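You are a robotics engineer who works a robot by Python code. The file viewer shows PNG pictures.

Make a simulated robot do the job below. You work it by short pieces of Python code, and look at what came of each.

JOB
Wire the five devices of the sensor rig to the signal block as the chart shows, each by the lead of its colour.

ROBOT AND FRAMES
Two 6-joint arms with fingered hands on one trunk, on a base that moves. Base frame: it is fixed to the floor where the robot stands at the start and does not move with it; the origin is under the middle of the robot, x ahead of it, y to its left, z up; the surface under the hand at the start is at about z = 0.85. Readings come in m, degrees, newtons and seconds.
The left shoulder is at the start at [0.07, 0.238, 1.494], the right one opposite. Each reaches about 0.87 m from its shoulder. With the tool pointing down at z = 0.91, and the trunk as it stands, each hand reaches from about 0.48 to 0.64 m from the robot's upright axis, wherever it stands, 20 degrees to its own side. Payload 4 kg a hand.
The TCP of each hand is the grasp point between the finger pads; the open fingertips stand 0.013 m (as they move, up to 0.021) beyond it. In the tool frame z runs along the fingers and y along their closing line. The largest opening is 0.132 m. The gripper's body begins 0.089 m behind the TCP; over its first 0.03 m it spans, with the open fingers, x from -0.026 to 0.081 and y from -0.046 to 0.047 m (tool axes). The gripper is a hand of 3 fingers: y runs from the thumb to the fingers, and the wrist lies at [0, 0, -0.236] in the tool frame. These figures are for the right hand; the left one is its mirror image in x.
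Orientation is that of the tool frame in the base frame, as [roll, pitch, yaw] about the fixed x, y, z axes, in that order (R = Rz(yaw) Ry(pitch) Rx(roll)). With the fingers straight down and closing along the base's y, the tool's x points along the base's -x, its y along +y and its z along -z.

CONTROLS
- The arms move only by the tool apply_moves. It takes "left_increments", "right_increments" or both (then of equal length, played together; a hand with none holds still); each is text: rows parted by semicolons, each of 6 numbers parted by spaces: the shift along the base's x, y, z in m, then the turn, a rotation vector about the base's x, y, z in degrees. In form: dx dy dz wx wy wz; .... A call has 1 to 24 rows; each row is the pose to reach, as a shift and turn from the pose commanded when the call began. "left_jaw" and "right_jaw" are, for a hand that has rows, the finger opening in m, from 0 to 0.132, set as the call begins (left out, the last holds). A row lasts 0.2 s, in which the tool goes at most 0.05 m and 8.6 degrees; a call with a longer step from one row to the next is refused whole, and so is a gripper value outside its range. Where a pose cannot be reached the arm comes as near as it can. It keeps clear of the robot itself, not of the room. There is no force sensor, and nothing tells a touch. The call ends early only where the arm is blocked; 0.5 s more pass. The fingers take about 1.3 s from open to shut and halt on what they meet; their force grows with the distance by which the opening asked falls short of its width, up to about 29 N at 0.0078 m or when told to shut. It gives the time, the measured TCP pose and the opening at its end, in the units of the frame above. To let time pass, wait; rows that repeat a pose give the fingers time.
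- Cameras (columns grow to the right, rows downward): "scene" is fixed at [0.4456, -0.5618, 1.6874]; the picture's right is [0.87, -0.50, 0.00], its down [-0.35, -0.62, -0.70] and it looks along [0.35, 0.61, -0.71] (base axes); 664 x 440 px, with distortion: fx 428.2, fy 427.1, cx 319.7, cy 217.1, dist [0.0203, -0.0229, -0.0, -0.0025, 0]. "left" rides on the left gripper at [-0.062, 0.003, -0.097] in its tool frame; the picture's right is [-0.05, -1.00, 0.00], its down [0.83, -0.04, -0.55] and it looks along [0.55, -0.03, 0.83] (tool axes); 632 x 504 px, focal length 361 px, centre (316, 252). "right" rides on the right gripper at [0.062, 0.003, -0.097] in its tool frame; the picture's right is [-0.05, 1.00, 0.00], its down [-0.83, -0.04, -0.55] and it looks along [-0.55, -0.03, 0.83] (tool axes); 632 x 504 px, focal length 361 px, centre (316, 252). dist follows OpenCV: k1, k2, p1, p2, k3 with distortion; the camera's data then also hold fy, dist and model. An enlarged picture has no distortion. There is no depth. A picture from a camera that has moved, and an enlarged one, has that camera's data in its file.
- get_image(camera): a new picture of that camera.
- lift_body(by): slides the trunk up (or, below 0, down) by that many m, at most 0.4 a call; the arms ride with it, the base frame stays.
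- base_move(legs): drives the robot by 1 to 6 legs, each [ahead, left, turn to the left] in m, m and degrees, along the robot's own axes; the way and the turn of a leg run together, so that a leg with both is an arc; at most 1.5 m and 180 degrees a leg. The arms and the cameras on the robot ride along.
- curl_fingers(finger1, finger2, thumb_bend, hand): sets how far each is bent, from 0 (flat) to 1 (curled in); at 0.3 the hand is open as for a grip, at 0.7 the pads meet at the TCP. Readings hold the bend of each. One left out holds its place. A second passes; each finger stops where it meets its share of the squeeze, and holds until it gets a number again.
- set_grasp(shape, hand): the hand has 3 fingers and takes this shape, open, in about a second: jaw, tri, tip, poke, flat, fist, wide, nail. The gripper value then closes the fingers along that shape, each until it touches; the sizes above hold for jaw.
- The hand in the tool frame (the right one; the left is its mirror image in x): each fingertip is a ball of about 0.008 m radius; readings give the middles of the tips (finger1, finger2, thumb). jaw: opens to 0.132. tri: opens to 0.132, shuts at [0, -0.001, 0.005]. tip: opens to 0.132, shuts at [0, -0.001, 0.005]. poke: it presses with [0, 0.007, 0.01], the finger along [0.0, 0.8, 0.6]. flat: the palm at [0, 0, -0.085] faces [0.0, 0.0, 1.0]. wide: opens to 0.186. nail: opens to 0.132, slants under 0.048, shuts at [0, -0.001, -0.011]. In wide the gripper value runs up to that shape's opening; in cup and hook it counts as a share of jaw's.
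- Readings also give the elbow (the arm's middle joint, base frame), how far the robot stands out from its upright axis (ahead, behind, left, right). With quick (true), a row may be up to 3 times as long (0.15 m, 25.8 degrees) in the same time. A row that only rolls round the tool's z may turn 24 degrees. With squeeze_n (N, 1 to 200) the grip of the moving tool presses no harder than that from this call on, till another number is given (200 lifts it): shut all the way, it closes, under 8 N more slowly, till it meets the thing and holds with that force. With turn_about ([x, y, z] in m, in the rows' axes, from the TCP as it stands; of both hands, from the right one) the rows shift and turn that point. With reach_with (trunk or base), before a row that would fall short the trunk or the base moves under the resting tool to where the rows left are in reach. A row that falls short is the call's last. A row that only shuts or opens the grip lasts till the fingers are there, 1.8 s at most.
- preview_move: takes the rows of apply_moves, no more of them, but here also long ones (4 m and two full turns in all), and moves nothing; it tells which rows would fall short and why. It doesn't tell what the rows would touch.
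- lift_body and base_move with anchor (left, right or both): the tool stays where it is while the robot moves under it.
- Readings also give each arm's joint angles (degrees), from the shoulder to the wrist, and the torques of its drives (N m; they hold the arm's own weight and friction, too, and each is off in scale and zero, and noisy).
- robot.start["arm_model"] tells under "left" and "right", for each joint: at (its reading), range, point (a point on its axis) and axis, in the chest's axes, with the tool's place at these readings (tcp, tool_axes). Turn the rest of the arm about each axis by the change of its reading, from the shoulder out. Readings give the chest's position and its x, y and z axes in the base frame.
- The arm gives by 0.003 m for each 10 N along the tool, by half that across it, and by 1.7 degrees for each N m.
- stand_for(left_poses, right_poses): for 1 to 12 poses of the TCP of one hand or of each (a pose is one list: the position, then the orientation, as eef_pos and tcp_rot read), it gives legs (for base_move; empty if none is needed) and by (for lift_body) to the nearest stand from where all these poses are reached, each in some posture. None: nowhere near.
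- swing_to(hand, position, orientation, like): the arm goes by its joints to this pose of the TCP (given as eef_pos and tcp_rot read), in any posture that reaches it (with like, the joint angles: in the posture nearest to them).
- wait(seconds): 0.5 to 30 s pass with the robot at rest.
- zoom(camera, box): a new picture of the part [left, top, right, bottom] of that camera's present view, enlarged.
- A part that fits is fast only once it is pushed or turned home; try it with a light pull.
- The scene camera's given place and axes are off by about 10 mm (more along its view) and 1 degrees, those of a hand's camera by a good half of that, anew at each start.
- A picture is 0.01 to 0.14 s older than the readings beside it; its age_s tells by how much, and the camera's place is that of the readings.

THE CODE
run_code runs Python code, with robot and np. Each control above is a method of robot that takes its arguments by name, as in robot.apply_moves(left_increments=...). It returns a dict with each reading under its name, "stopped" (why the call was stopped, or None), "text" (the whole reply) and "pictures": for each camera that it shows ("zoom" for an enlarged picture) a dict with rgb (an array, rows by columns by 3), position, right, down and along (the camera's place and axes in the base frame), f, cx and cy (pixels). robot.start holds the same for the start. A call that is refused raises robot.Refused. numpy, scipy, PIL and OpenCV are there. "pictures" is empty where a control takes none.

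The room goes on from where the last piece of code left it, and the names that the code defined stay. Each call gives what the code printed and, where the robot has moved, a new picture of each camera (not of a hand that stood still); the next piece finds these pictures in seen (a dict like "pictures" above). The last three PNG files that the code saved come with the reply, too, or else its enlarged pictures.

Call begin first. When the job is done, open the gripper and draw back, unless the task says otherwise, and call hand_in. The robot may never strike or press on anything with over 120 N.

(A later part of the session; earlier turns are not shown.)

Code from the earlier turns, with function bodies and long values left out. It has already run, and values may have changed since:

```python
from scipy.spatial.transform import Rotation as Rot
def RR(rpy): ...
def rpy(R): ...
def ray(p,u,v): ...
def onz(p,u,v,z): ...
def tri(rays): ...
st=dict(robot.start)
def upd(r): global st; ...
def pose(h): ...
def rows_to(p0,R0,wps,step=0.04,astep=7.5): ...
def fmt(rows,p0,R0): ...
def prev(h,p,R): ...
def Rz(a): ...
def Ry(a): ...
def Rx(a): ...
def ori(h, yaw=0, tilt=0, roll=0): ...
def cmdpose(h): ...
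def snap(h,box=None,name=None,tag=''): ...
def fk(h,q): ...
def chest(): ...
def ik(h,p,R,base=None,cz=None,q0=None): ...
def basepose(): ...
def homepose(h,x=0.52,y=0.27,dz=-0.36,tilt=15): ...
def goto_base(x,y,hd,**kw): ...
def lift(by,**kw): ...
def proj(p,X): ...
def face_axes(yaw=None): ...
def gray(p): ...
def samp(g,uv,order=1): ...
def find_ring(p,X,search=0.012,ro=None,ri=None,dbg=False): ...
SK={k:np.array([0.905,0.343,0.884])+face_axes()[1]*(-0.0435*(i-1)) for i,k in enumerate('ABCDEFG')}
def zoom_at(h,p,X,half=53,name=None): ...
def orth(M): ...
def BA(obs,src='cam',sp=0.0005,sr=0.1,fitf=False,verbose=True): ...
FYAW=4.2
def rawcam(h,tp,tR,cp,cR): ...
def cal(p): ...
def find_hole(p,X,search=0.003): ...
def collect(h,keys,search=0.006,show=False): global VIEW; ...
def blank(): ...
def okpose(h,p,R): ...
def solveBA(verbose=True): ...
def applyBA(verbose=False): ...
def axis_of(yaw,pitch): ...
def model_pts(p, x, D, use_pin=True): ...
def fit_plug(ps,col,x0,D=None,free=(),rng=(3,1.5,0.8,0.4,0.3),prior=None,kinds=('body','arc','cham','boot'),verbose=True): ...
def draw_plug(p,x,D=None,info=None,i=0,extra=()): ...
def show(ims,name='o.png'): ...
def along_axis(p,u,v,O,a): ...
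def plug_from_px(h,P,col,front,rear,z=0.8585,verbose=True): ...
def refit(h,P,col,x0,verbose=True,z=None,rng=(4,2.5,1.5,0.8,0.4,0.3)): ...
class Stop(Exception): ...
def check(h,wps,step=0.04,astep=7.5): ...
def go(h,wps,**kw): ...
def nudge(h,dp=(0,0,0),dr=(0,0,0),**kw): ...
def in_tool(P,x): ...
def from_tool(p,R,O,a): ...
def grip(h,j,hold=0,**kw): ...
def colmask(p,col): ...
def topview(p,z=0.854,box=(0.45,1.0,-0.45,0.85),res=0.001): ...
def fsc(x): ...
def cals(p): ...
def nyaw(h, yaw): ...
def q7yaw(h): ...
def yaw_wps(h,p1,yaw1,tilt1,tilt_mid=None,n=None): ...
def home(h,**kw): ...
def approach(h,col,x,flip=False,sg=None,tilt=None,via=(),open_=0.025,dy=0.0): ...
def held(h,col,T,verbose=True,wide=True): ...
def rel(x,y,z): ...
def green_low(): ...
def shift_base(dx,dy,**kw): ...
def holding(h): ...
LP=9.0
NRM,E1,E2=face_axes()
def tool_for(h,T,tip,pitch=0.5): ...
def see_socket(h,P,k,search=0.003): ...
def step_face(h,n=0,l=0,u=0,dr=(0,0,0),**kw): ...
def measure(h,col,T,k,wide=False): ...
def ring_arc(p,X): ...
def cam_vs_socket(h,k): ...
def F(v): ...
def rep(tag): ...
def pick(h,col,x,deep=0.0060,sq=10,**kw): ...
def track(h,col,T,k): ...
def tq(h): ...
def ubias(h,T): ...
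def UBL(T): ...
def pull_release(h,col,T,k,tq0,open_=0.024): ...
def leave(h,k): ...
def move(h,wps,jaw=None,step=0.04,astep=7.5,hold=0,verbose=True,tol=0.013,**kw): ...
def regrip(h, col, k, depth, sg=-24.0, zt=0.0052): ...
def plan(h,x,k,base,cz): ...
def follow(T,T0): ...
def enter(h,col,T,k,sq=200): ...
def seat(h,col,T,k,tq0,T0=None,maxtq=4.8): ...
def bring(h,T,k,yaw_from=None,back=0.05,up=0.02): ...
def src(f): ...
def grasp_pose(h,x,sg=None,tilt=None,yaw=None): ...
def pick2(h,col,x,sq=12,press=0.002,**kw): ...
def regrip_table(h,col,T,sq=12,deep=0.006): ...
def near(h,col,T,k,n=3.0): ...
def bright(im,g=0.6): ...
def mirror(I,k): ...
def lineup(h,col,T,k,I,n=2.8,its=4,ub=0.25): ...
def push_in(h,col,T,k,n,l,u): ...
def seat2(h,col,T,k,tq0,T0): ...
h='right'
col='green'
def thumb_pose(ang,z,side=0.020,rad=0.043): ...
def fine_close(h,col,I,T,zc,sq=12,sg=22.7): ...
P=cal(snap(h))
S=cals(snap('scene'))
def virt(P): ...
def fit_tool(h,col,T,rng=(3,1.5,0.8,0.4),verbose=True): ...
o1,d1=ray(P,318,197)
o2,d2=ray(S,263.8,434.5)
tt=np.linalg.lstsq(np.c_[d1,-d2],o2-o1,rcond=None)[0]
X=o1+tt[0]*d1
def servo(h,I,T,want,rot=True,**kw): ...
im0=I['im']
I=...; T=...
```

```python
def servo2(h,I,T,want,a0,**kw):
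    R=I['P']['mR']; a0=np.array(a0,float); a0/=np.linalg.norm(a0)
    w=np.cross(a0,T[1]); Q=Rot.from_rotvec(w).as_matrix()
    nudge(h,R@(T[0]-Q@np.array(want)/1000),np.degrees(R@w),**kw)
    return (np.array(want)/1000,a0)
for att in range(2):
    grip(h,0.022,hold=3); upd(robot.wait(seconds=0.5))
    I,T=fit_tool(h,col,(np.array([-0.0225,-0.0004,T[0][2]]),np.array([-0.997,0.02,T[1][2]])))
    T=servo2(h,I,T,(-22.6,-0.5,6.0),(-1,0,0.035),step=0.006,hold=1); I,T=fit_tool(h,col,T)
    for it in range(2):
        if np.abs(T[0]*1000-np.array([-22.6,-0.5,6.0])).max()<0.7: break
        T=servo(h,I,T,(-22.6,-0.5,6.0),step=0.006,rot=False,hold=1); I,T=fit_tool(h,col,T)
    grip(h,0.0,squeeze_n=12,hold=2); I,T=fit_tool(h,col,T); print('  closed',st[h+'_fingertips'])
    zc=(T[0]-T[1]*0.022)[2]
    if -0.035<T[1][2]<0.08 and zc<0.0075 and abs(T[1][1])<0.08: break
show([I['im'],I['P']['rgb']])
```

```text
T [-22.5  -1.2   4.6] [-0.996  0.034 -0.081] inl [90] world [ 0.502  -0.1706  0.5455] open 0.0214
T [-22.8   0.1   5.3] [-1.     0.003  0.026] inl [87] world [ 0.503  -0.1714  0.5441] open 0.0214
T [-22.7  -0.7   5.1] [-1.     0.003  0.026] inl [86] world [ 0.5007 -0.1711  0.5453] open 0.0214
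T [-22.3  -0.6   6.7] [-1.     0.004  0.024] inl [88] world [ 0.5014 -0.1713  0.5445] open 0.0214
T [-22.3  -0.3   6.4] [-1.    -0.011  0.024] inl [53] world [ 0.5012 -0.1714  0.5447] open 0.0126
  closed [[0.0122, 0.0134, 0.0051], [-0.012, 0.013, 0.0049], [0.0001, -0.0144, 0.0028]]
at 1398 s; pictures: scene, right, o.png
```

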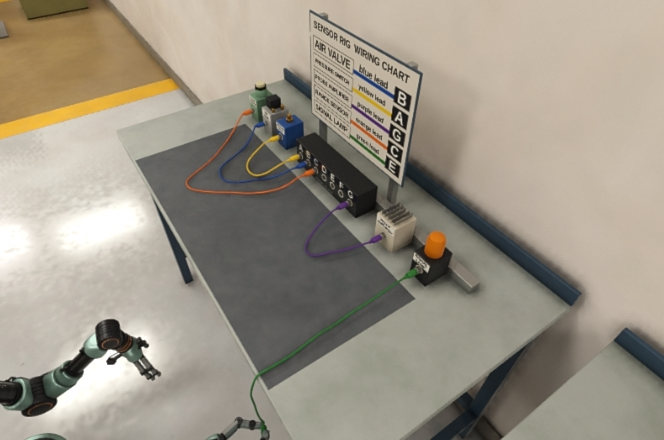

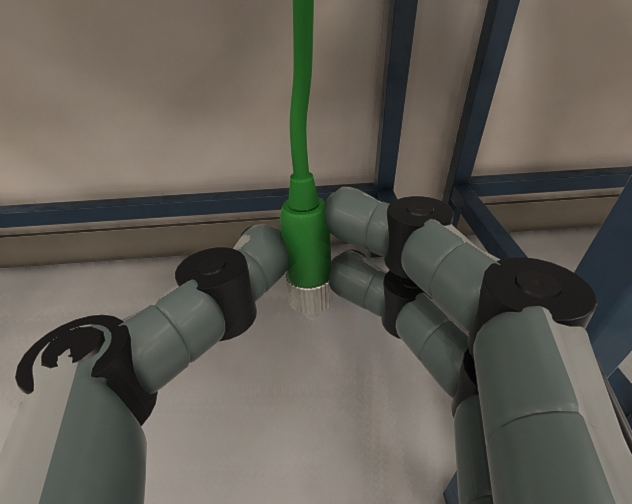

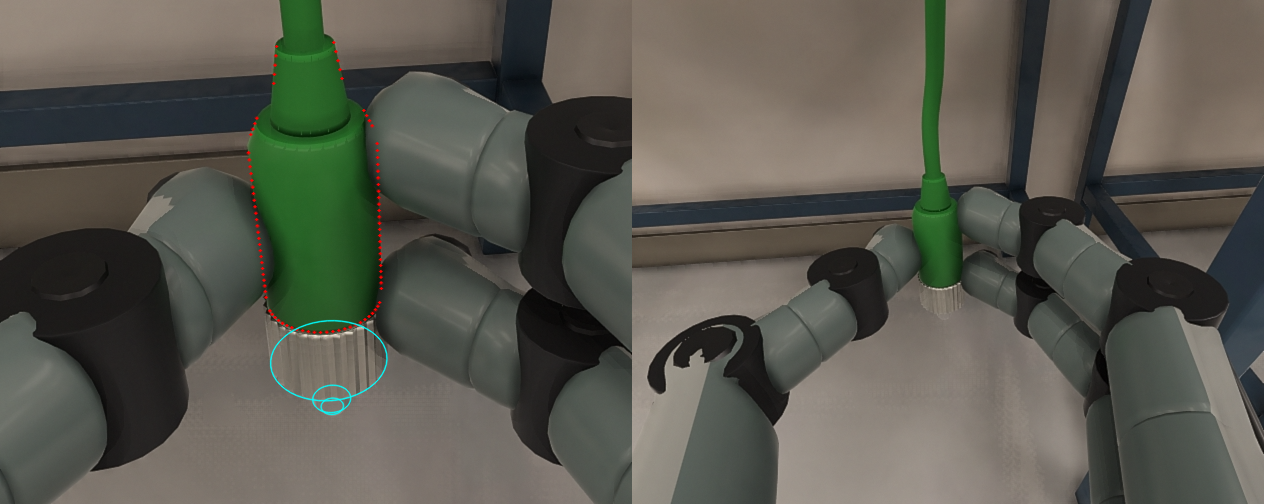

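```python
Rr=lambda a,t=90: ori(h,0,t)@Rz(a)
go(h,[(np.array([0.465,-0.185,0.61]),Rr(165)),(np.array([0.43,-0.21,0.66]),Rr(140))],step=0.014,astep=6); holding(h)
lift(0.13); z=pose(h)[0][2]
go(h,[(np.array([0.415,-0.25,z+0.01]),Rr(95))],step=0.014,astep=6,verbose=False); holding(h)
z1=snap('scene',[130,270,390,440])
lift(0.13); z=pose(h)[0][2]
go(h,[(np.array([0.42,-0.23,z]),Rr(45))],step=0.014,astep=6,verbose=False); holding(h)
lift(0.11); z=pose(h)[0][2]
go(h,[(np.array([0.445,-0.18,z]),Rr(0,80))],step=0.014,astep=6); holding(h)
z2=snap('scene',[110,230,430,440])
I,T=fit_tool(h,col,T)
show([z1['rgb'],z2['rgb'],I['P']['rgb']])
```

```text
right at [ 0.4306 -0.21    0.6572] err mm [ 0.6  0.  -2.8] open 0.0126 q [35.3, 13.6, 0.0, 119.0, 8.6, -63.8, 57.7]
lift None [-0.2441, 0.0724, 0.7581]
lift None [-0.2435, 0.0721, 0.8879]
lift None [-0.2437, 0.0721, 0.9972]
right at [ 0.4438 -0.1779  1.0392] err mm [-1.2  2.1  1.6] open 0.0117 q [45.8, 3.4, 0.0, 114.4, 2.9, -80.1, -88.5]
T [-23.   -0.4   5.8] [-0.999 -0.007 -0.032] inl [53] world [ 0.4534 -0.1784  1.0615] open 0.0117
at 1413 s; pictures: scene, right, left, o.png
```

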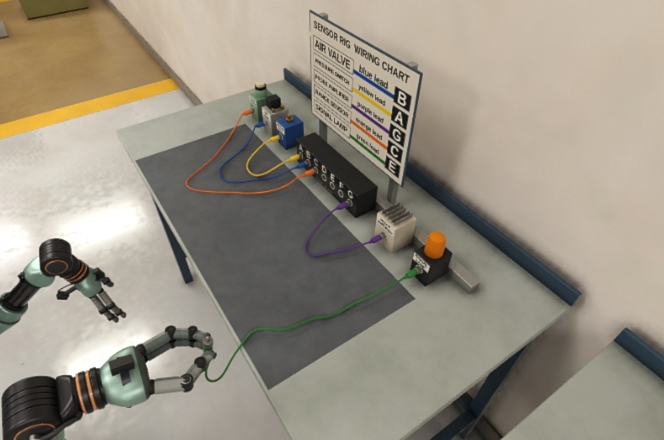

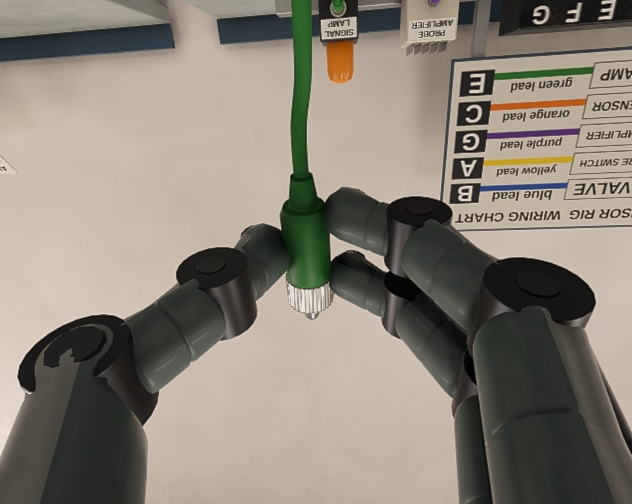

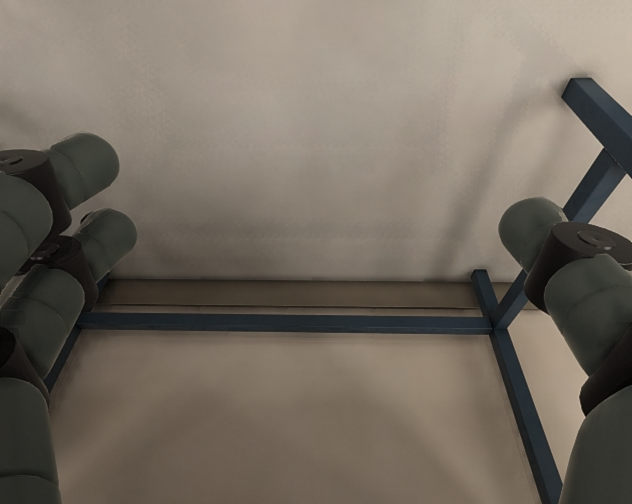

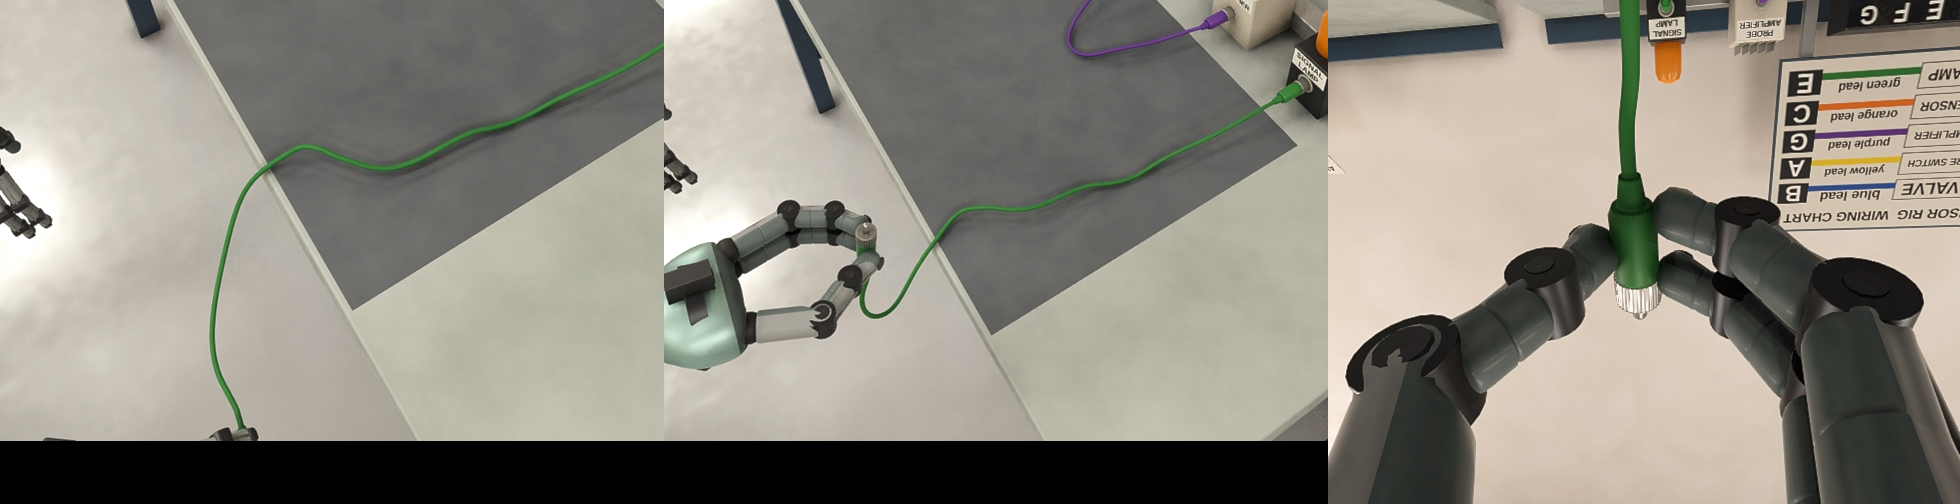

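```python
k='E'
go(h,[(np.array([0.465,-0.165,1.04]),ori(h,0,56))],step=0.014,astep=6,verbose=False); holding(h)
lift(0.22,anchor='right'); holding(h)
go(h,[(np.array([0.47,-0.16,1.05]),ori(h,0,26))],step=0.014,astep=6,verbose=False); holding(h)
lift(0.21,anchor='right'); holding(h)
shift_base(0.14,0.0,anchor='right'); holding(h); print(pose(h)[0],pose('left')[0])
go(h,[(np.array([0.475,-0.16,1.05]),ori(h,0,16))],step=0.014,astep=6,verbose=False); holding(h)
goto_base(0.02,0.21,4); holding(h)
z1=snap('scene',[170,150,470,400])
goto_base(0.10,0.37,4); holding(h)
goto_base(0.225,0.41,4); holding(h); lift(-0.11); holding(h)
z2=snap('scene',[170,150,470,400]); print(pose(h)[0],st[h+'_opening'])
I,T=held(h,col,T)
show([z1['rgb'],z2['rgb'],I['P']['rgb']])
```

```text
lift None [-0.2424, 0.0735, 1.2171]
lift None [-0.2425, 0.0712, 1.4269]
base None [-0.105  0.068  0.   ]
[ 0.4728 -0.1596  1.0517] [0.4094 0.3416 1.0684]
base None [0.0211, 0.2154, 4.1] [0.0255, 0.2166, 1.4265]
base None [0.1016, 0.3688, 4.4] [0.1033, 0.3687, 1.426]
base None [0.2256, 0.4086, 4.3] [0.2277, 0.4085, 1.426]
lift None [0.227, 0.4095, 1.3181]
[0.8193 0.2182 0.941 ] 0.0116
plug [842.3  219.73 940.42   3.69  14.78] sd [0.11 0.04 0.16 0.09 0.56] inl [49] of [56] med [0.024] {}
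  in tool [-22.4711  -0.17     6.8918] [-0.9996 -0.0127  0.0237] open 0.0116
at 1437 s; pictures: scene, right, left, o.png
```

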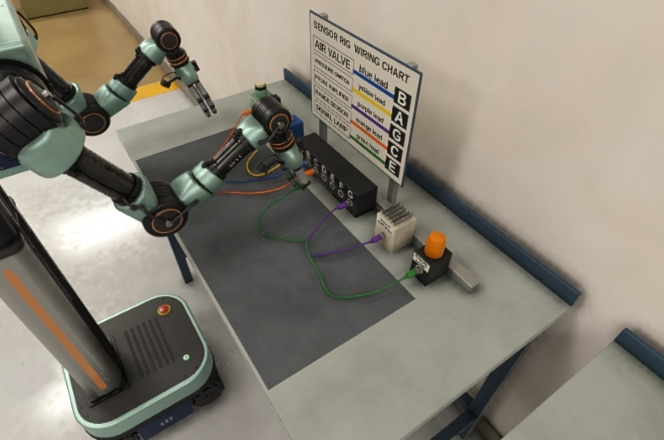

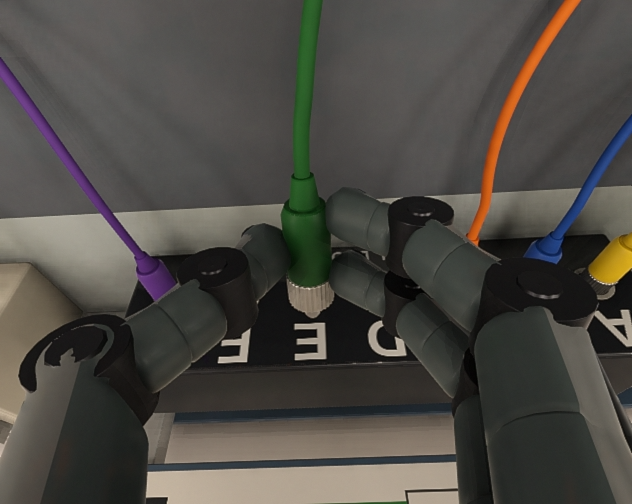

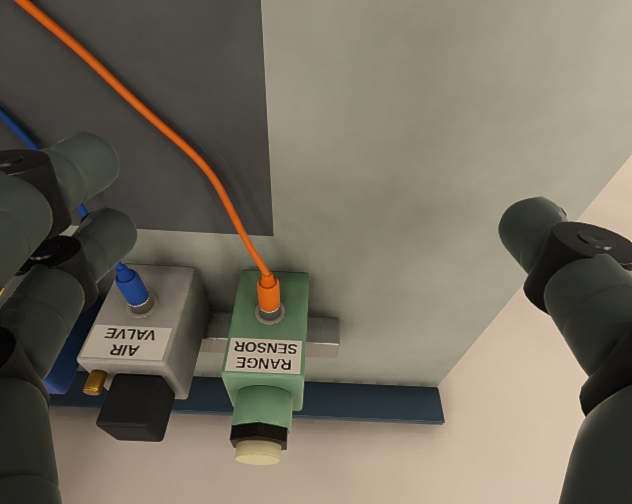

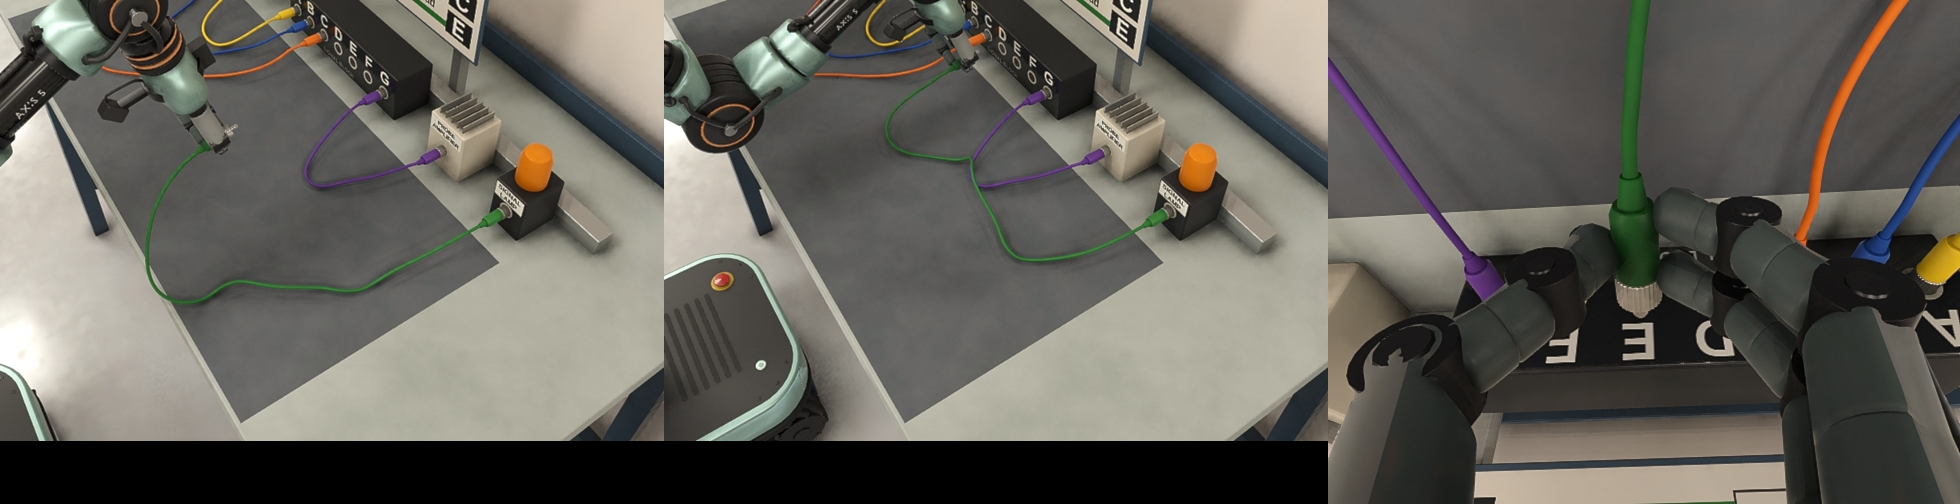

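```python
bring(h,T,k,back=0.02,up=0.012)
I,T=near(h,col,T,k); m=mirror(I,k); ims=[bright(I['z']['rgb'])]
for it in range(5):
    l=I['l0'] if np.isfinite(I['l0']) else I['e'][1]*0.6; ur=I['e'][2]-ubias(h,T)-0.3; n=I['e'][0]
    u=m[0] if (m is not None and abs(m[0]-ur)<1.2) else ur
    if abs(l)<0.6 and -0.25<u<0.7 and n<3.5: break
    step_face(h,np.clip(n-2.8,-1,1.8),np.clip(l,-1.2,1.2)*0.55,np.clip((u-0.2)*0.7,-1.2,1),hold=1); holding(h)
    I,T=track(h,col,T,k); m=mirror(I,k); ims.append(bright(I['z']['rgb']))
show([ims[-1],I['P']['rgb']])
```

```text
right at [0.8655 0.2149 0.8956] err mm [-0.7 -0.7 -1.4] open 0.0116 q [40.6, 0.3, 0.0, 62.1, 0.2, -100.8, -90.8]
hole-tip n,l,u [20.43  1.69  1.5 ] ring yaw,pitch [-0.2  0.7] inl [51] T [-22.5  -0.2   6.8] | hole-SK [-0.3  0.2 -0.6] r 3.25 70 | ring (np.float64(9.752), 89)
hole-tip n,l,u [ 7.16 -0.95  0.67] ring yaw,pitch [-0.1  0.6] inl [53] T [-22.6  -0.2   6.9] | hole-SK [-0.3  0.   0.3] r 3.24 70 | ring (np.float64(9.758), 75)
t 1441.4 read n,l,u [ 3.96 -0.7  -0.04] image n0,l 4.79 -0.31 yaw,pitch [-0.   0.7] inl [52] T [-22.6  -0.2   6.9] lag [1.2 0.  1.6] tq [16.42, -1.03, -0.99, 6.43, -0.04, 0.15]
t 1441.9 read n,l,u [ 2.61 -0.85  0.5 ] image n0,l 4.08 -0.19 yaw,pitch [-0.1  0.7] inl [53] T [-22.6  -0.2   6.9] lag [ 1.  -0.3  1.6] tq [16.85, -1.43, -0.99, 6.48, -0.1, 0.2]
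   mirror: u 0.32 n 3.28 px 204 263 237 bg 23
at 1442 s; pictures: scene, right, o.png
```

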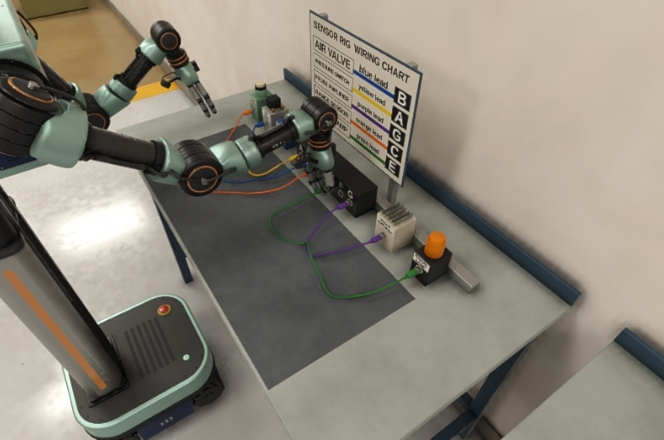

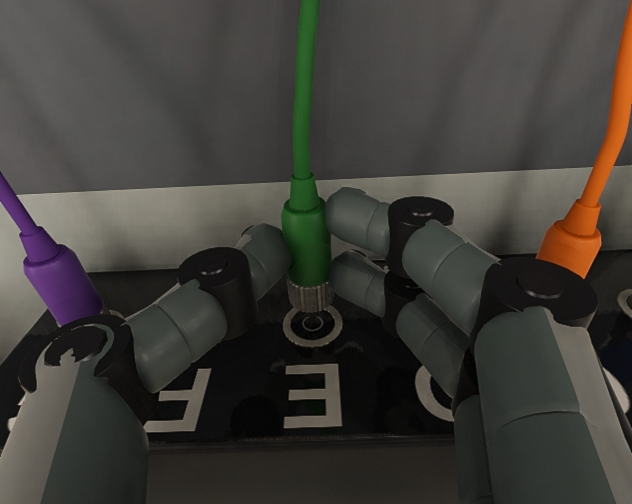

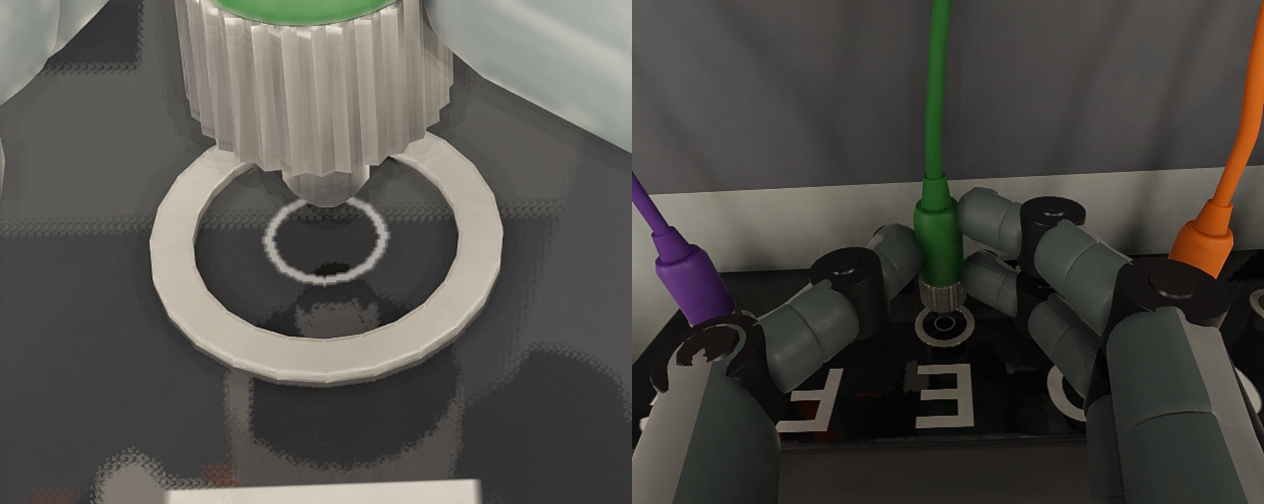

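```python
ok,I,T,T0,tq0,ims=push_in(h,col,T,k,2.8,-0.1,-0.1)
if ok:
    ok2,I,T,ims2=seat2(h,col,T,k,tq0,T0); ims+=ims2
print(ok,st[h+'_opening'])
show([ims[1],ims[-1],I['im']])
```

```text
t 1442.5 read n,l,u [-0.17 -0.36  0.71] image n0,l 2.48 -0.51 yaw,pitch [-0.   0.7] inl [53] T [-22.6  -0.2   6.8] lag [1.  0.1 1.8] tq [17.27, -1.34, -0.96, 6.34, -0.07, 0.19]
t 1443.0 read n,l,u [-0.63 -1.43  0.41] image n0,l -0.04 -0.51 yaw,pitch [-0.   0.7] inl [53] T [-22.6  -0.2   6.9] lag [ 2.  -1.   1.5] tq [16.84, -1.21, -1.03, 6.17, -0.06, 0.14]
t 1443.4 read n,l,u [-1.11  0.31  0.1 ] image n0,l -0.73 -0.04 yaw,pitch [-0.7  2.1] inl [52] T [-22.7  -0.5   6.6] lag [3.1 0.3 1.7] tq [17.08, -1.49, -0.84, 6.59, 0.17, 0.31]
t 1443.9 read n,l,u [-3.36  0.21  0.62] image n0,l -1.86 0.05 yaw,pitch [-0.4  0.3] inl [52] T [-22.4  -0.3   7.2] lag [2.1 0.5 1.3] tq [18.23, -0.65, -0.92, 7.16, 0.01, 0.8]
t 1444.3 read n,l,u [-4.04  0.08  0.41] image n0,l -2.70 0.04 yaw,pitch [-0.1  0.6] inl [54] T [-22.3  -0.2   7. ] lag [2.8 0.5 1.3] tq [18.79, -0.32, -1.03, 7.49, -0.1, 1.09]
t 1445.2 read n,l,u [-4.17 -0.08  0.58] image n0,l -3.17 0.10 yaw,pitch [-0.6  1.4] inl [50] T [-22.1  -0.2   6.4] lag [4.  0.3 2.1] tq [19.62, -1.33, -0.87, 7.89, -0.2, 1.45]
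t 1445.7 read n,l,u [-5.42 -0.7   1.08] image n0,l -4.47 -0.11 yaw,pitch [-0.4  2. ] inl [50] T [-22.4  -0.1   6.6] lag [ 4.4 -0.3  2.8] tq [20.38, -0.75, -0.67, 8.06, -0.09, 1.81]
t 1446.2 read n,l,u [-5.22 -0.1   0.88] image n0,l -4.68 0.08 yaw,pitch [-0.9  0.7] inl [48] T [-21.8  -0.3   6.5] lag [5.6 0.1 2.4] tq [21.15, -1.38, -0.91, 8.71, -0.09, 2.43]
t 1446.8 read n,l,u [-6.46 -0.99  0.19] image n0,l -5.47 0.10 yaw,pitch [-0.7  0.9] inl [49] T [-21.6  -0.2   6.4] lag [ 5.7 -0.7  1.9] tq [22.31, -1.19, -0.94, 9.03, -0.21, 2.97]
t 1447.5 read n,l,u [-10.19   0.09   1.02] image n0,l -8.97 -0.08 yaw,pitch [-0.9  1.4] inl [50] T [-21.7  -0.3   6.1] lag [3.5 0.2 3.4] tq [20.72, -0.41, -0.82, 9.01, 0.02, 2.41]
t 1447.9 read n,l,u [-10.2   -0.56   1.  ] image n0,l -9.59 -0.02 yaw,pitch [-0.9  1.1] inl [49] T [-21.7  -0.3   6.2] lag [ 5.  -0.4  3.8] tq [21.24, -1.44, -1.07, 8.61, -0.05, 2.58]
t 1448.4 read n,l,u [-10.47  -0.56   0.97] image n0,l -9.67 0.09 yaw,pitch [-0.8  0.5] inl [50] T [-21.6  -0.3   6.5] lag [ 6.1 -0.3  3.8] tq [22.03, -1.01, -0.5, 9.29, -0.04, 2.67]
t 1448.9 read n,l,u [-11.74   0.33   0.83] image n0,l -9.91 0.22 yaw,pitch [-0.4  0.7] inl [51] T [-21.4  -0.1   6.3] lag [6.1 0.8 3.8] tq [22.95, -1.53, -1.08, 9.42, 0.06, 3.7]
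at the stop
True 0.0119
at 1449 s; pictures: scene, right, o.png
```

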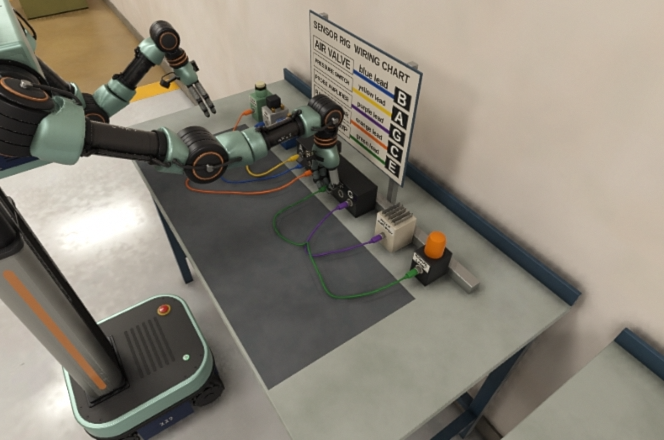

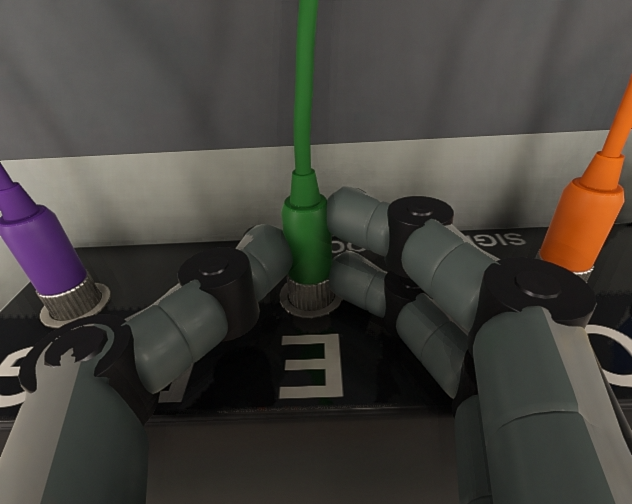

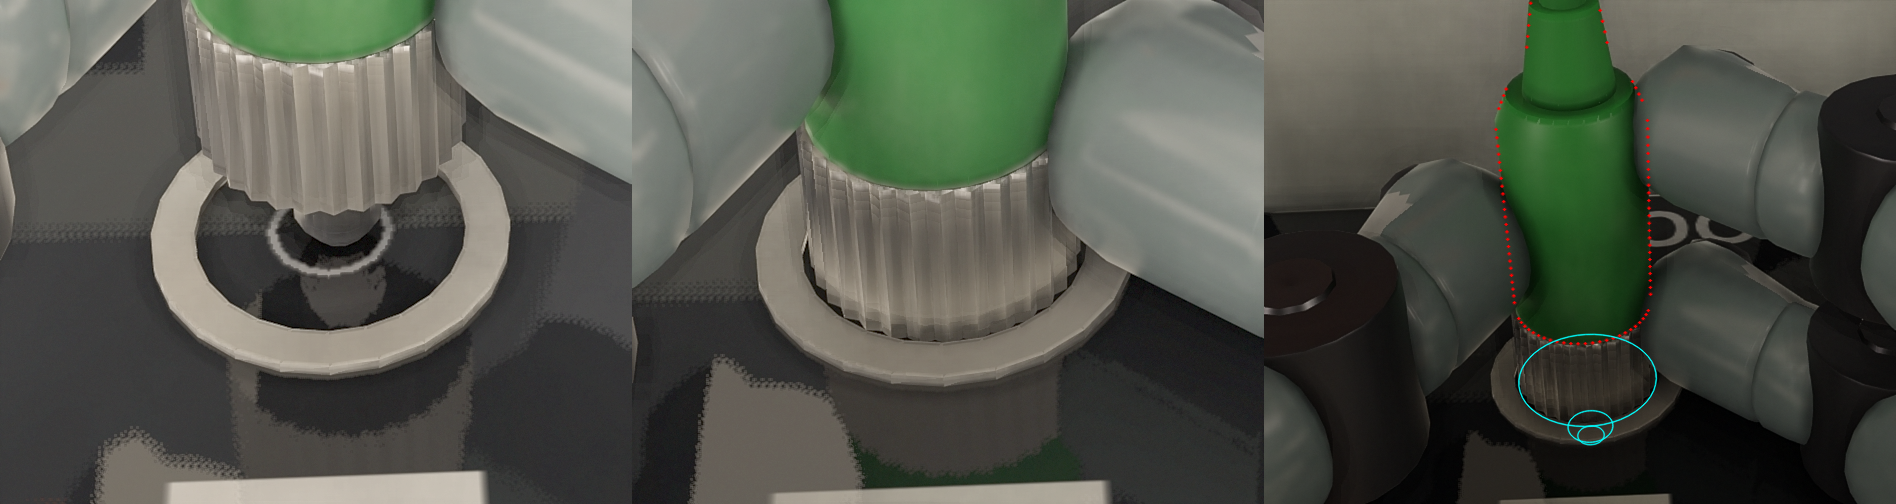

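```python
I,T=pull_release(h,col,T,k,tq0,open_=0.024)
z=bright(I['z']['rgb'])
a=leave(h,k)
show([z,a])
```

```text
t 1449.6 read n,l,u [-10.11  -0.16   0.32] image n0,l -9.74 0.09 yaw,pitch [-0.4  0.5] inl [50] T [-22.   -0.2   6.9] lag [1.5 0.2 3. ] tq [19.01, -0.58, -0.82, 7.56, -0.01, 0.85]
t 1450.0 read n,l,u [-10.14  -0.21   0.42] image n0,l -9.72 0.08 yaw,pitch [-0.2  0.1] inl [48] T [-22.3  -0.1   7.3] lag [0.4 0.3 2.7] tq [17.92, -1.59, -1.08, 7.49, -0.05, -0.03]
t 1450.4 read n,l,u [-10.82   0.43   0.66] image n0,l -9.89 0.07 yaw,pitch [-0.1  0.1] inl [50] T [-22.6  -0.1   7.4] lag [-1.3  1.   2.9] tq [16.91, -0.8, -0.87, 6.47, 0.06, -1.09]
t 1452.4 read n,l,u [-11.89   0.84   1.03] image n0,l -10.14 -0.25 yaw,pitch [-0.1 -0.1] inl [87] T [-23.5  -0.5   8.3] lag [0.7 1.  2.3] tq [17.14, -0.78, -0.75, 6.39, -0.06, 0.14]
at 1454 s; pictures: scene, right, o.png
```

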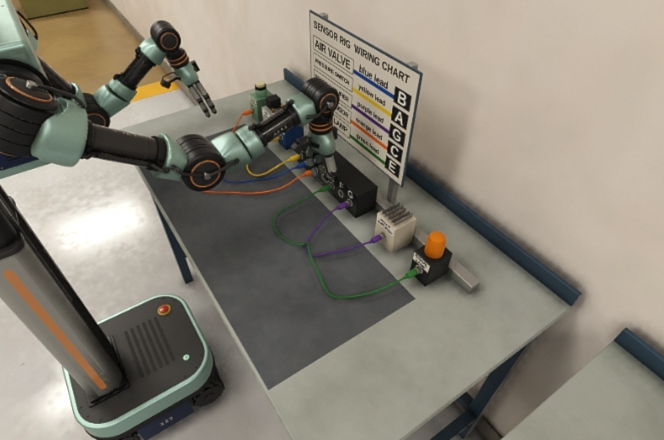

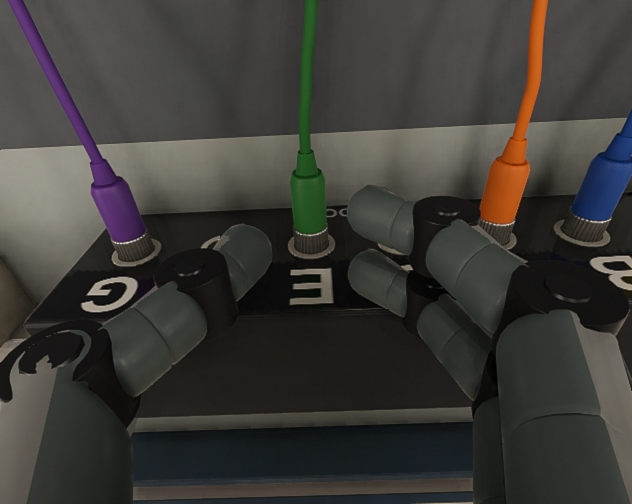

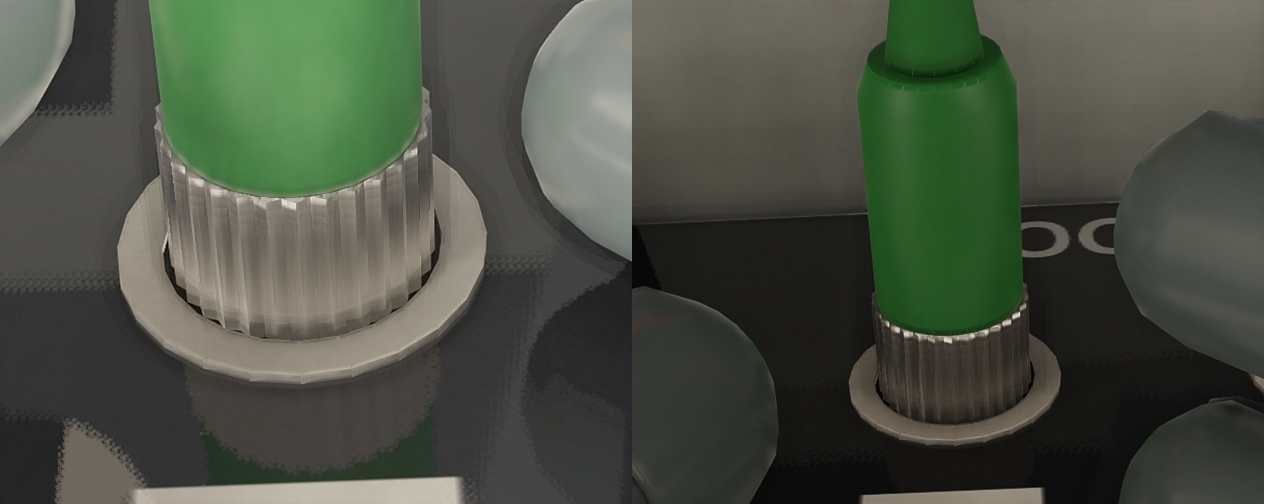

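```python
COL=dict(A='yellow',B='blue',C='orange',E='green',G='purple',amp='purple',lamp='green',pres='yellow',valve='blue',range='orange')
RES={}
def inspect_(h,k,back=0.072,z=0.955):
    p=SK[k]-NRM*back; p[2]=z
    go(h,[(p,ori(h,FYAW,2))],step=0.025,jaw=0.05,verbose=False); upd(robot.wait(seconds=0.5))
    P=cal(snap(h)); x0=np.r_[(SK[k]+NRM*(9.8-LP)/1000)*1000,FYAW,0]
    I=refit(h,P,COL[k],x0,z=SK[k][2],verbose=False,rng=(2.5,1.5,0.8,0.4))
    zz=cal(zoom_at(h,P,SK[k]+E2*0.002)); fr=ring_arc(zz,SK[k]); n0=np.nan
    tip=I['x'][:3]/1000+axis_of(*I['x'][3:])*LP/1000
    if fr is not None:
        d=fr-P['position']; X=P['position']+d*(tip[2]-P['position'][2])/d[2]; n0=F((X-tip)*1000)[0]
    print(k,COL[k],'depth image %.2f read %.2f'%(-n0,-F((SK[k]-tip)*1000)[0]),'yaw,pitch',np.round([I['x'][3]-FYAW,I['x'][4]],1),I['inl'])
    RES[k]=bright(zz['rgb'])[60:440,166:466]
p,R=cmdpose('right'); go('right',[(p-NRM*0.03+[0,0,0.012],ori('right',FYAW,2))],verbose=False)
for k_ in ['E','C','B','A']:
    try: inspect_('right',k_)
    except Stop as e: print(k_,e)
inspect_('right','G')
for k_ in ['range','valve','pres']:
    try: inspect_('left',k_)
    except Stop as e: print(k_,e)
show([RES[k_] for k_ in ['G','E','C','B','A'] if k_ in RES],'a.png'); show([RES[k_] for k_ in ['pres','valve','range'] if k_ in RES],'b.png')
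```

```text
E green depth image 9.34 read 11.43 yaw,pitch [-0.2 -0.8] [90]
C orange depth image 9.45 read 11.08 yaw,pitch [-1.   1.4] [90]
B blue depth image 9.22 read 10.92 yaw,pitch [ 0.1 -0.9] [89]
right hand would fall short: row 1 (row 1: the arm would meet the robot's body; short by 0.039 m and 0.0 degrees; no clear posture reaches the last pose from here; it does with the base 0.0 m ahead and 0.1 to the left; it does with the tool turned by [15.0, 1.0, 1.0] degrees about the base axes; with reach_with the robot looks for a place from which the rows are in reach)
right fingertips at the last pose, as now bent (base frame): [[0.818, 0.414, 0.948], [0.842, 0.416, 0.949], [0.835, 0.348, 0.95]]
A unreachable
G purple depth image 9.52 read 11.25 yaw,pitch [ 0.4 -0.1] [90]
range orange depth image 9.81 read 10.48 yaw,pitch [-0.1  0.6] [87]
valve blue depth image 9.84 read 9.85 yaw,pitch [-1.  -0.2] [89]
left hand would fall short: row 1 (row 1: the arm would meet the robot's body; short by 0.056 m and 0.0 degrees; no clear posture reaches the last pose from here; it does with the base 0.0 m ahead and -0.1 to the left; it does with the tool turned by [-15.0, -1.0, -1.0] degrees about the base axes; with reach_with the robot looks for a place from which the rows are in reach)
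left fingertips at the last pose, as now bent (base frame): [[0.816, 0.473, 0.949], [0.84, 0.475, 0.95], [0.823, 0.539, 0.951]]
pres unreachable
at 1466 s; pictures: scene, right, left, a.png, b.png
```

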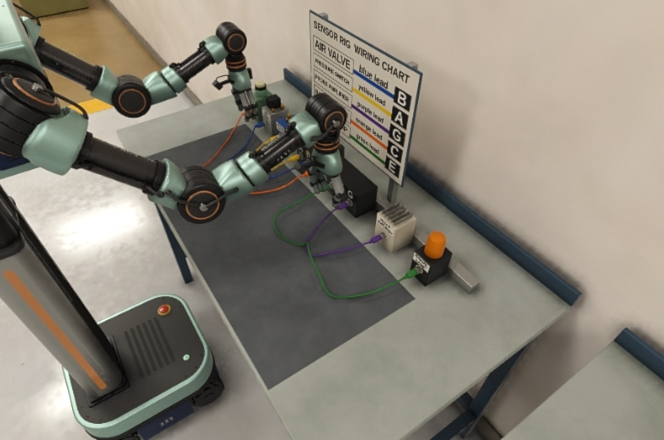

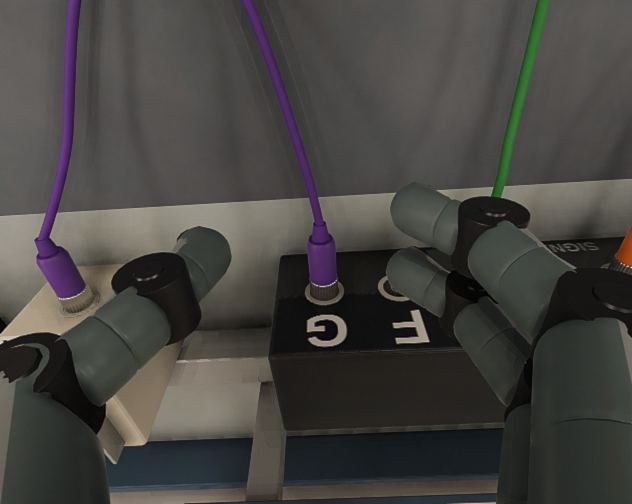

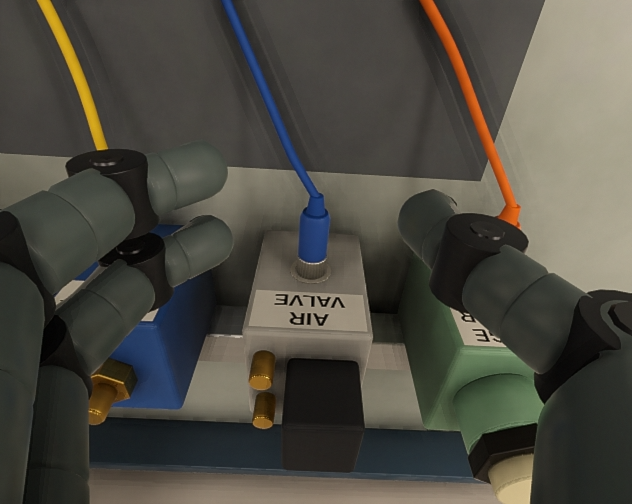

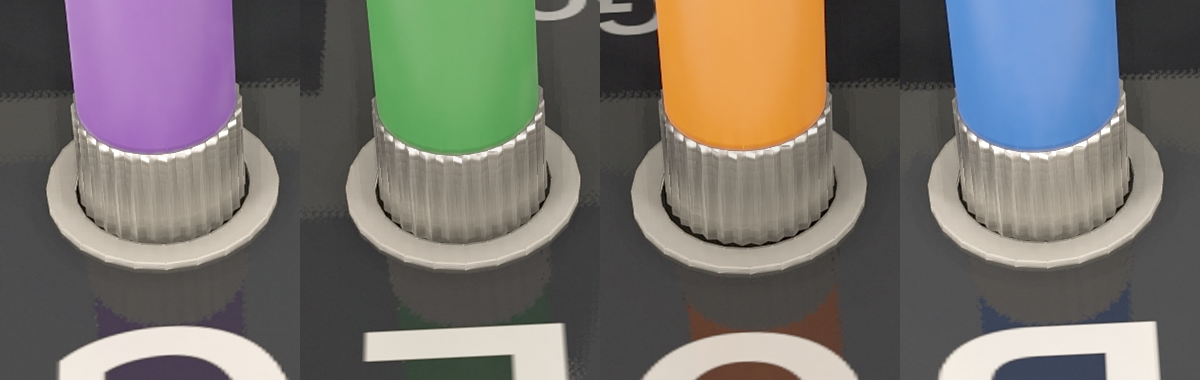

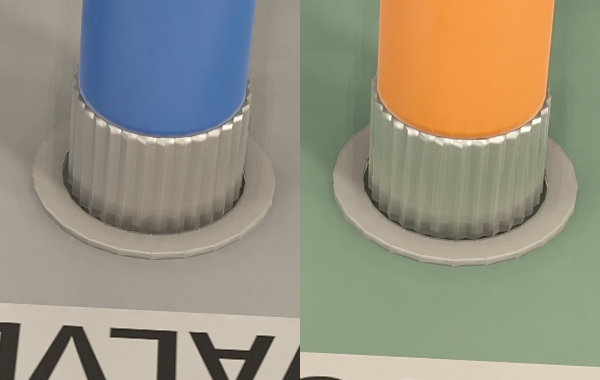

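```python
for hh in ('left','right'):
    p,R=cmdpose(hh); go(hh,[(p-NRM*0.04+[0,0,0.02],ori(hh,FYAW,12))],verbose=False)
lift(0.12); goto_base(0.245,0.06,4)
home('right')
h='left'
def profile(h,k0,keys,dy,z=1.0,yaw=94.2):
    p=SK[k0]-NRM*0.006+E1*dy; p[2]=z
    go(h,yaw_wps(h,p-NRM*0.04+[0,0,0.02],yaw,0)+[(p,ori(h,yaw,0))],step=0.025,jaw=0.06); upd(robot.wait(seconds=0.5))
    P=cal(snap(h)); out=[]
    for k_ in keys: out.append(cal(zoom_at(h,P,SK[k_]-NRM*0.008)))
    return P,out
print(E1,ik(h,SK['C']+[0,-0.04,0.11],ori(h,94,0)))
P,zs=profile(h,'C',['C','B','A'],-0.02,z=0.99)
show([bright(z['rgb']) for z in zs],'a.png'); show([P['rgb']],'b.png')
```

```text
left hand would fall short: row 1 (row 1: the arm would meet the robot's body; short by 0.021 m and 5.0 degrees; no clear posture reaches the last pose from here; it does with the base -0.1 m ahead and 0.0 to the left; it does with the tool turned by [-15.0, -1.0, -3.0] degrees about the base axes; with reach_with the robot looks for a place from which the rows are in reach)
left fingertips at the last pose, as now bent (base frame): [[0.77, 0.564, 0.967], [0.794, 0.566, 0.972], [0.777, 0.631, 0.971]]
Traceback (most recent call last):
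  File "code177", line 3, in <module>
    p,R=cmdpose(hh); go(hh,[(p-NRM*0.04+[0,0,0.02],ori(hh,FYAW,12))],verbose=False)
                     ~~^^^^^^^^^^^^^^^^^^^^^^^^^^^^^^^^^^^^^^^^^^^^^^^^^^^^^^^^^^^^
  File "code23", line 11, in go
    if not ok: print(t); raise Stop('unreachable')
                         ^^^^^^^^^^^^^^^^^^^^^^^^^
Stop: unreachable
at 1466 s; pictures: scene
```

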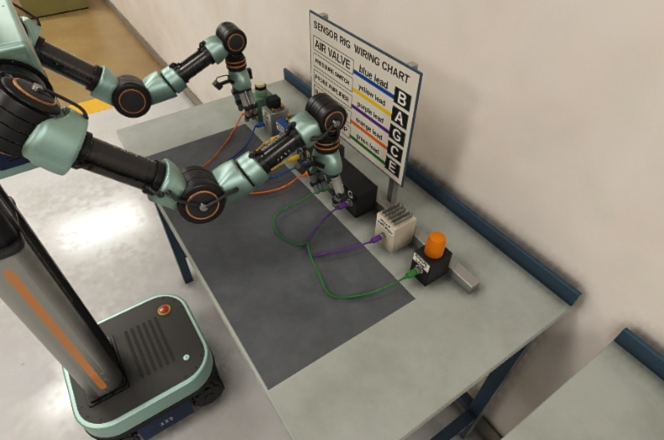

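```python
lift(0.12); home('left'); home('right')
goto_base(0.245,0.04,4)
h='left'
def profile(h,k0,keys,dy,z=1.0,yaw=94.2):
    p=SK[k0]-NRM*0.006+E1*dy; p[2]=z
    go(h,yaw_wps(h,p-NRM*0.04+[0,0,0.015],yaw,0)+[(p,ori(h,yaw,0))],step=0.025,jaw=0.06); upd(robot.wait(seconds=0.5))
    P=cal(snap(h)); out=[]
    for k_ in keys: out.append(cal(zoom_at(h,P,SK[k_]-NRM*0.008)))
    return P,out
print(E1,ik(h,SK['C']+[0,-0.02,0.10],ori(h,94,0)))
P,zs=profile(h,'C',['C','B','A'],0.0,z=0.99)
show([bright(z['rgb']) for z in zs],'a.png'); show([P['rgb']],'b.png')
```

```text
lift None [0.2292, 0.4082, 1.4333]
left at [0.7219 0.7188 1.0742] err mm [-2.   2.   0.9] open 0.0498 q [16.1, 8.2, 0.0, 110.9, 8.7, -112.0, -86.5]
right at [0.7661 0.1804 1.0743] err mm [ 1.7  2.1 -0.5] open 0.0501 q [16.3, 6.9, 0.0, 110.9, 7.1, -111.9, -87.6]
base None [0.2437, 0.0456, 4.1] [0.2456, 0.0449, 1.4345]
[-0.0732  0.9973  0.    ] (array([ 66.,  -4.,  11.,  -2., -76.,   4.]), 5.8)
left hand would fall short: row 3 (row 3: the arm is stretched; short by 0.004 m and 0.0 degrees; the last pose is in reach with the trunk moved by -0.05 m; with reach_with the robot looks for a place from which the rows are in reach)
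left fingertips at the last pose, as now bent (base frame): [[0.938, 0.294, 0.985], [0.937, 0.317, 0.985], [0.872, 0.301, 0.986]]
Traceback (most recent call last):
  File "code178", line 12, in <module>
    P,zs=profile(h,'C',['C','B','A'],0.0,z=0.99)
         ~~~~~~~^^^^^^^^^^^^^^^^^^^^^^^^^^^^^^^^
  File "code178", line 7, in profile
    go(h,yaw_wps(h,p-NRM*0.04+[0,0,0.015],yaw,0)+[(p,ori(h,yaw,0))],step=0.025,jaw=0.06); upd(robot.wait(seconds=0.5))
    ~~^^^^^^^^^^^^^^^^^^^^^^^^^^^^^^^^^^^^^^^^^^^^^^^^^^^^^^^^^^^^^^^^^^^^^^^^^^^^^^^^^^
  File "code23", line 11, in go
    if not ok: print(t); raise Stop('unreachable')
                         ^^^^^^^^^^^^^^^^^^^^^^^^^
Stop: unreachable
at 1474 s; pictures: scene, right, left
```

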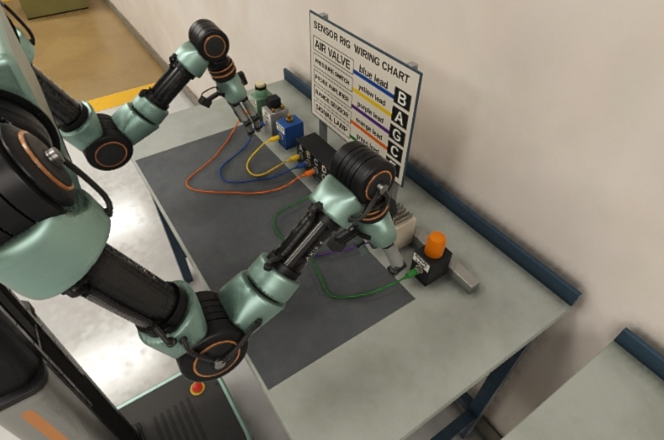

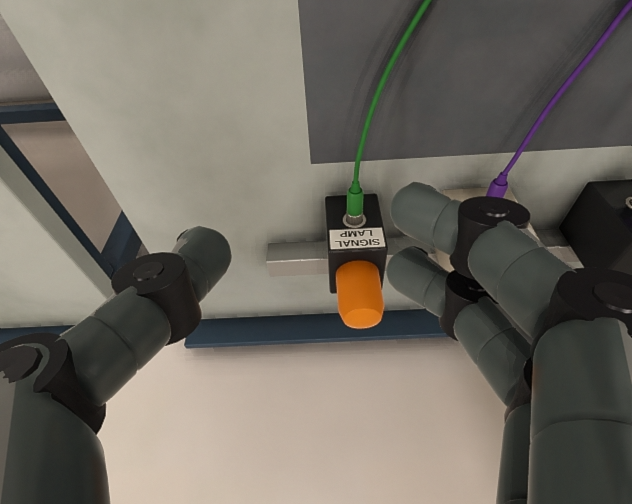

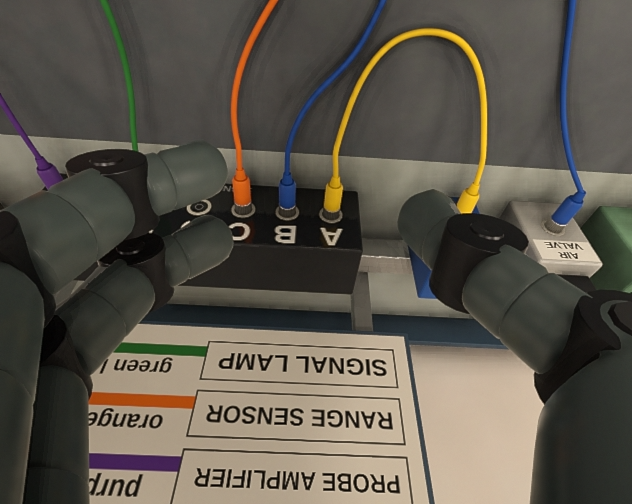

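```python
lift(-0.06)
def profile(h,k0,keys,dy,z=1.0,yaw=94.2,back=0.012):
    p=SK[k0]-NRM*back+E1*dy; p[2]=z
    go(h,yaw_wps(h,p-NRM*0.04+[0,0,0.01],yaw,0)+[(p,ori(h,yaw,0))],step=0.025,jaw=0.06); upd(robot.wait(seconds=0.5))
    P=cal(snap(h)); out=[]
    for k_ in keys: out.append(cal(zoom_at(h,P,SK[k_]-NRM*0.008)))
    return P,out
P,zs=profile(h,'C',['C','B','A'],0.02,z=0.99)
show([bright(z['rgb']) for z in zs],'a.png'); show([P['rgb']],'b.png')
```

```text
lift None [0.2447, 0.045, 1.3732]
left at [0.8998 0.3236 0.9901] err mm [1.6 1.2 0.1] open 0.0595 q [57.3, -0.7, 0.0, 38.4, -0.2, -95.8, 0.8]
at 1479 s; pictures: scene, right, left, a.png, b.png
```

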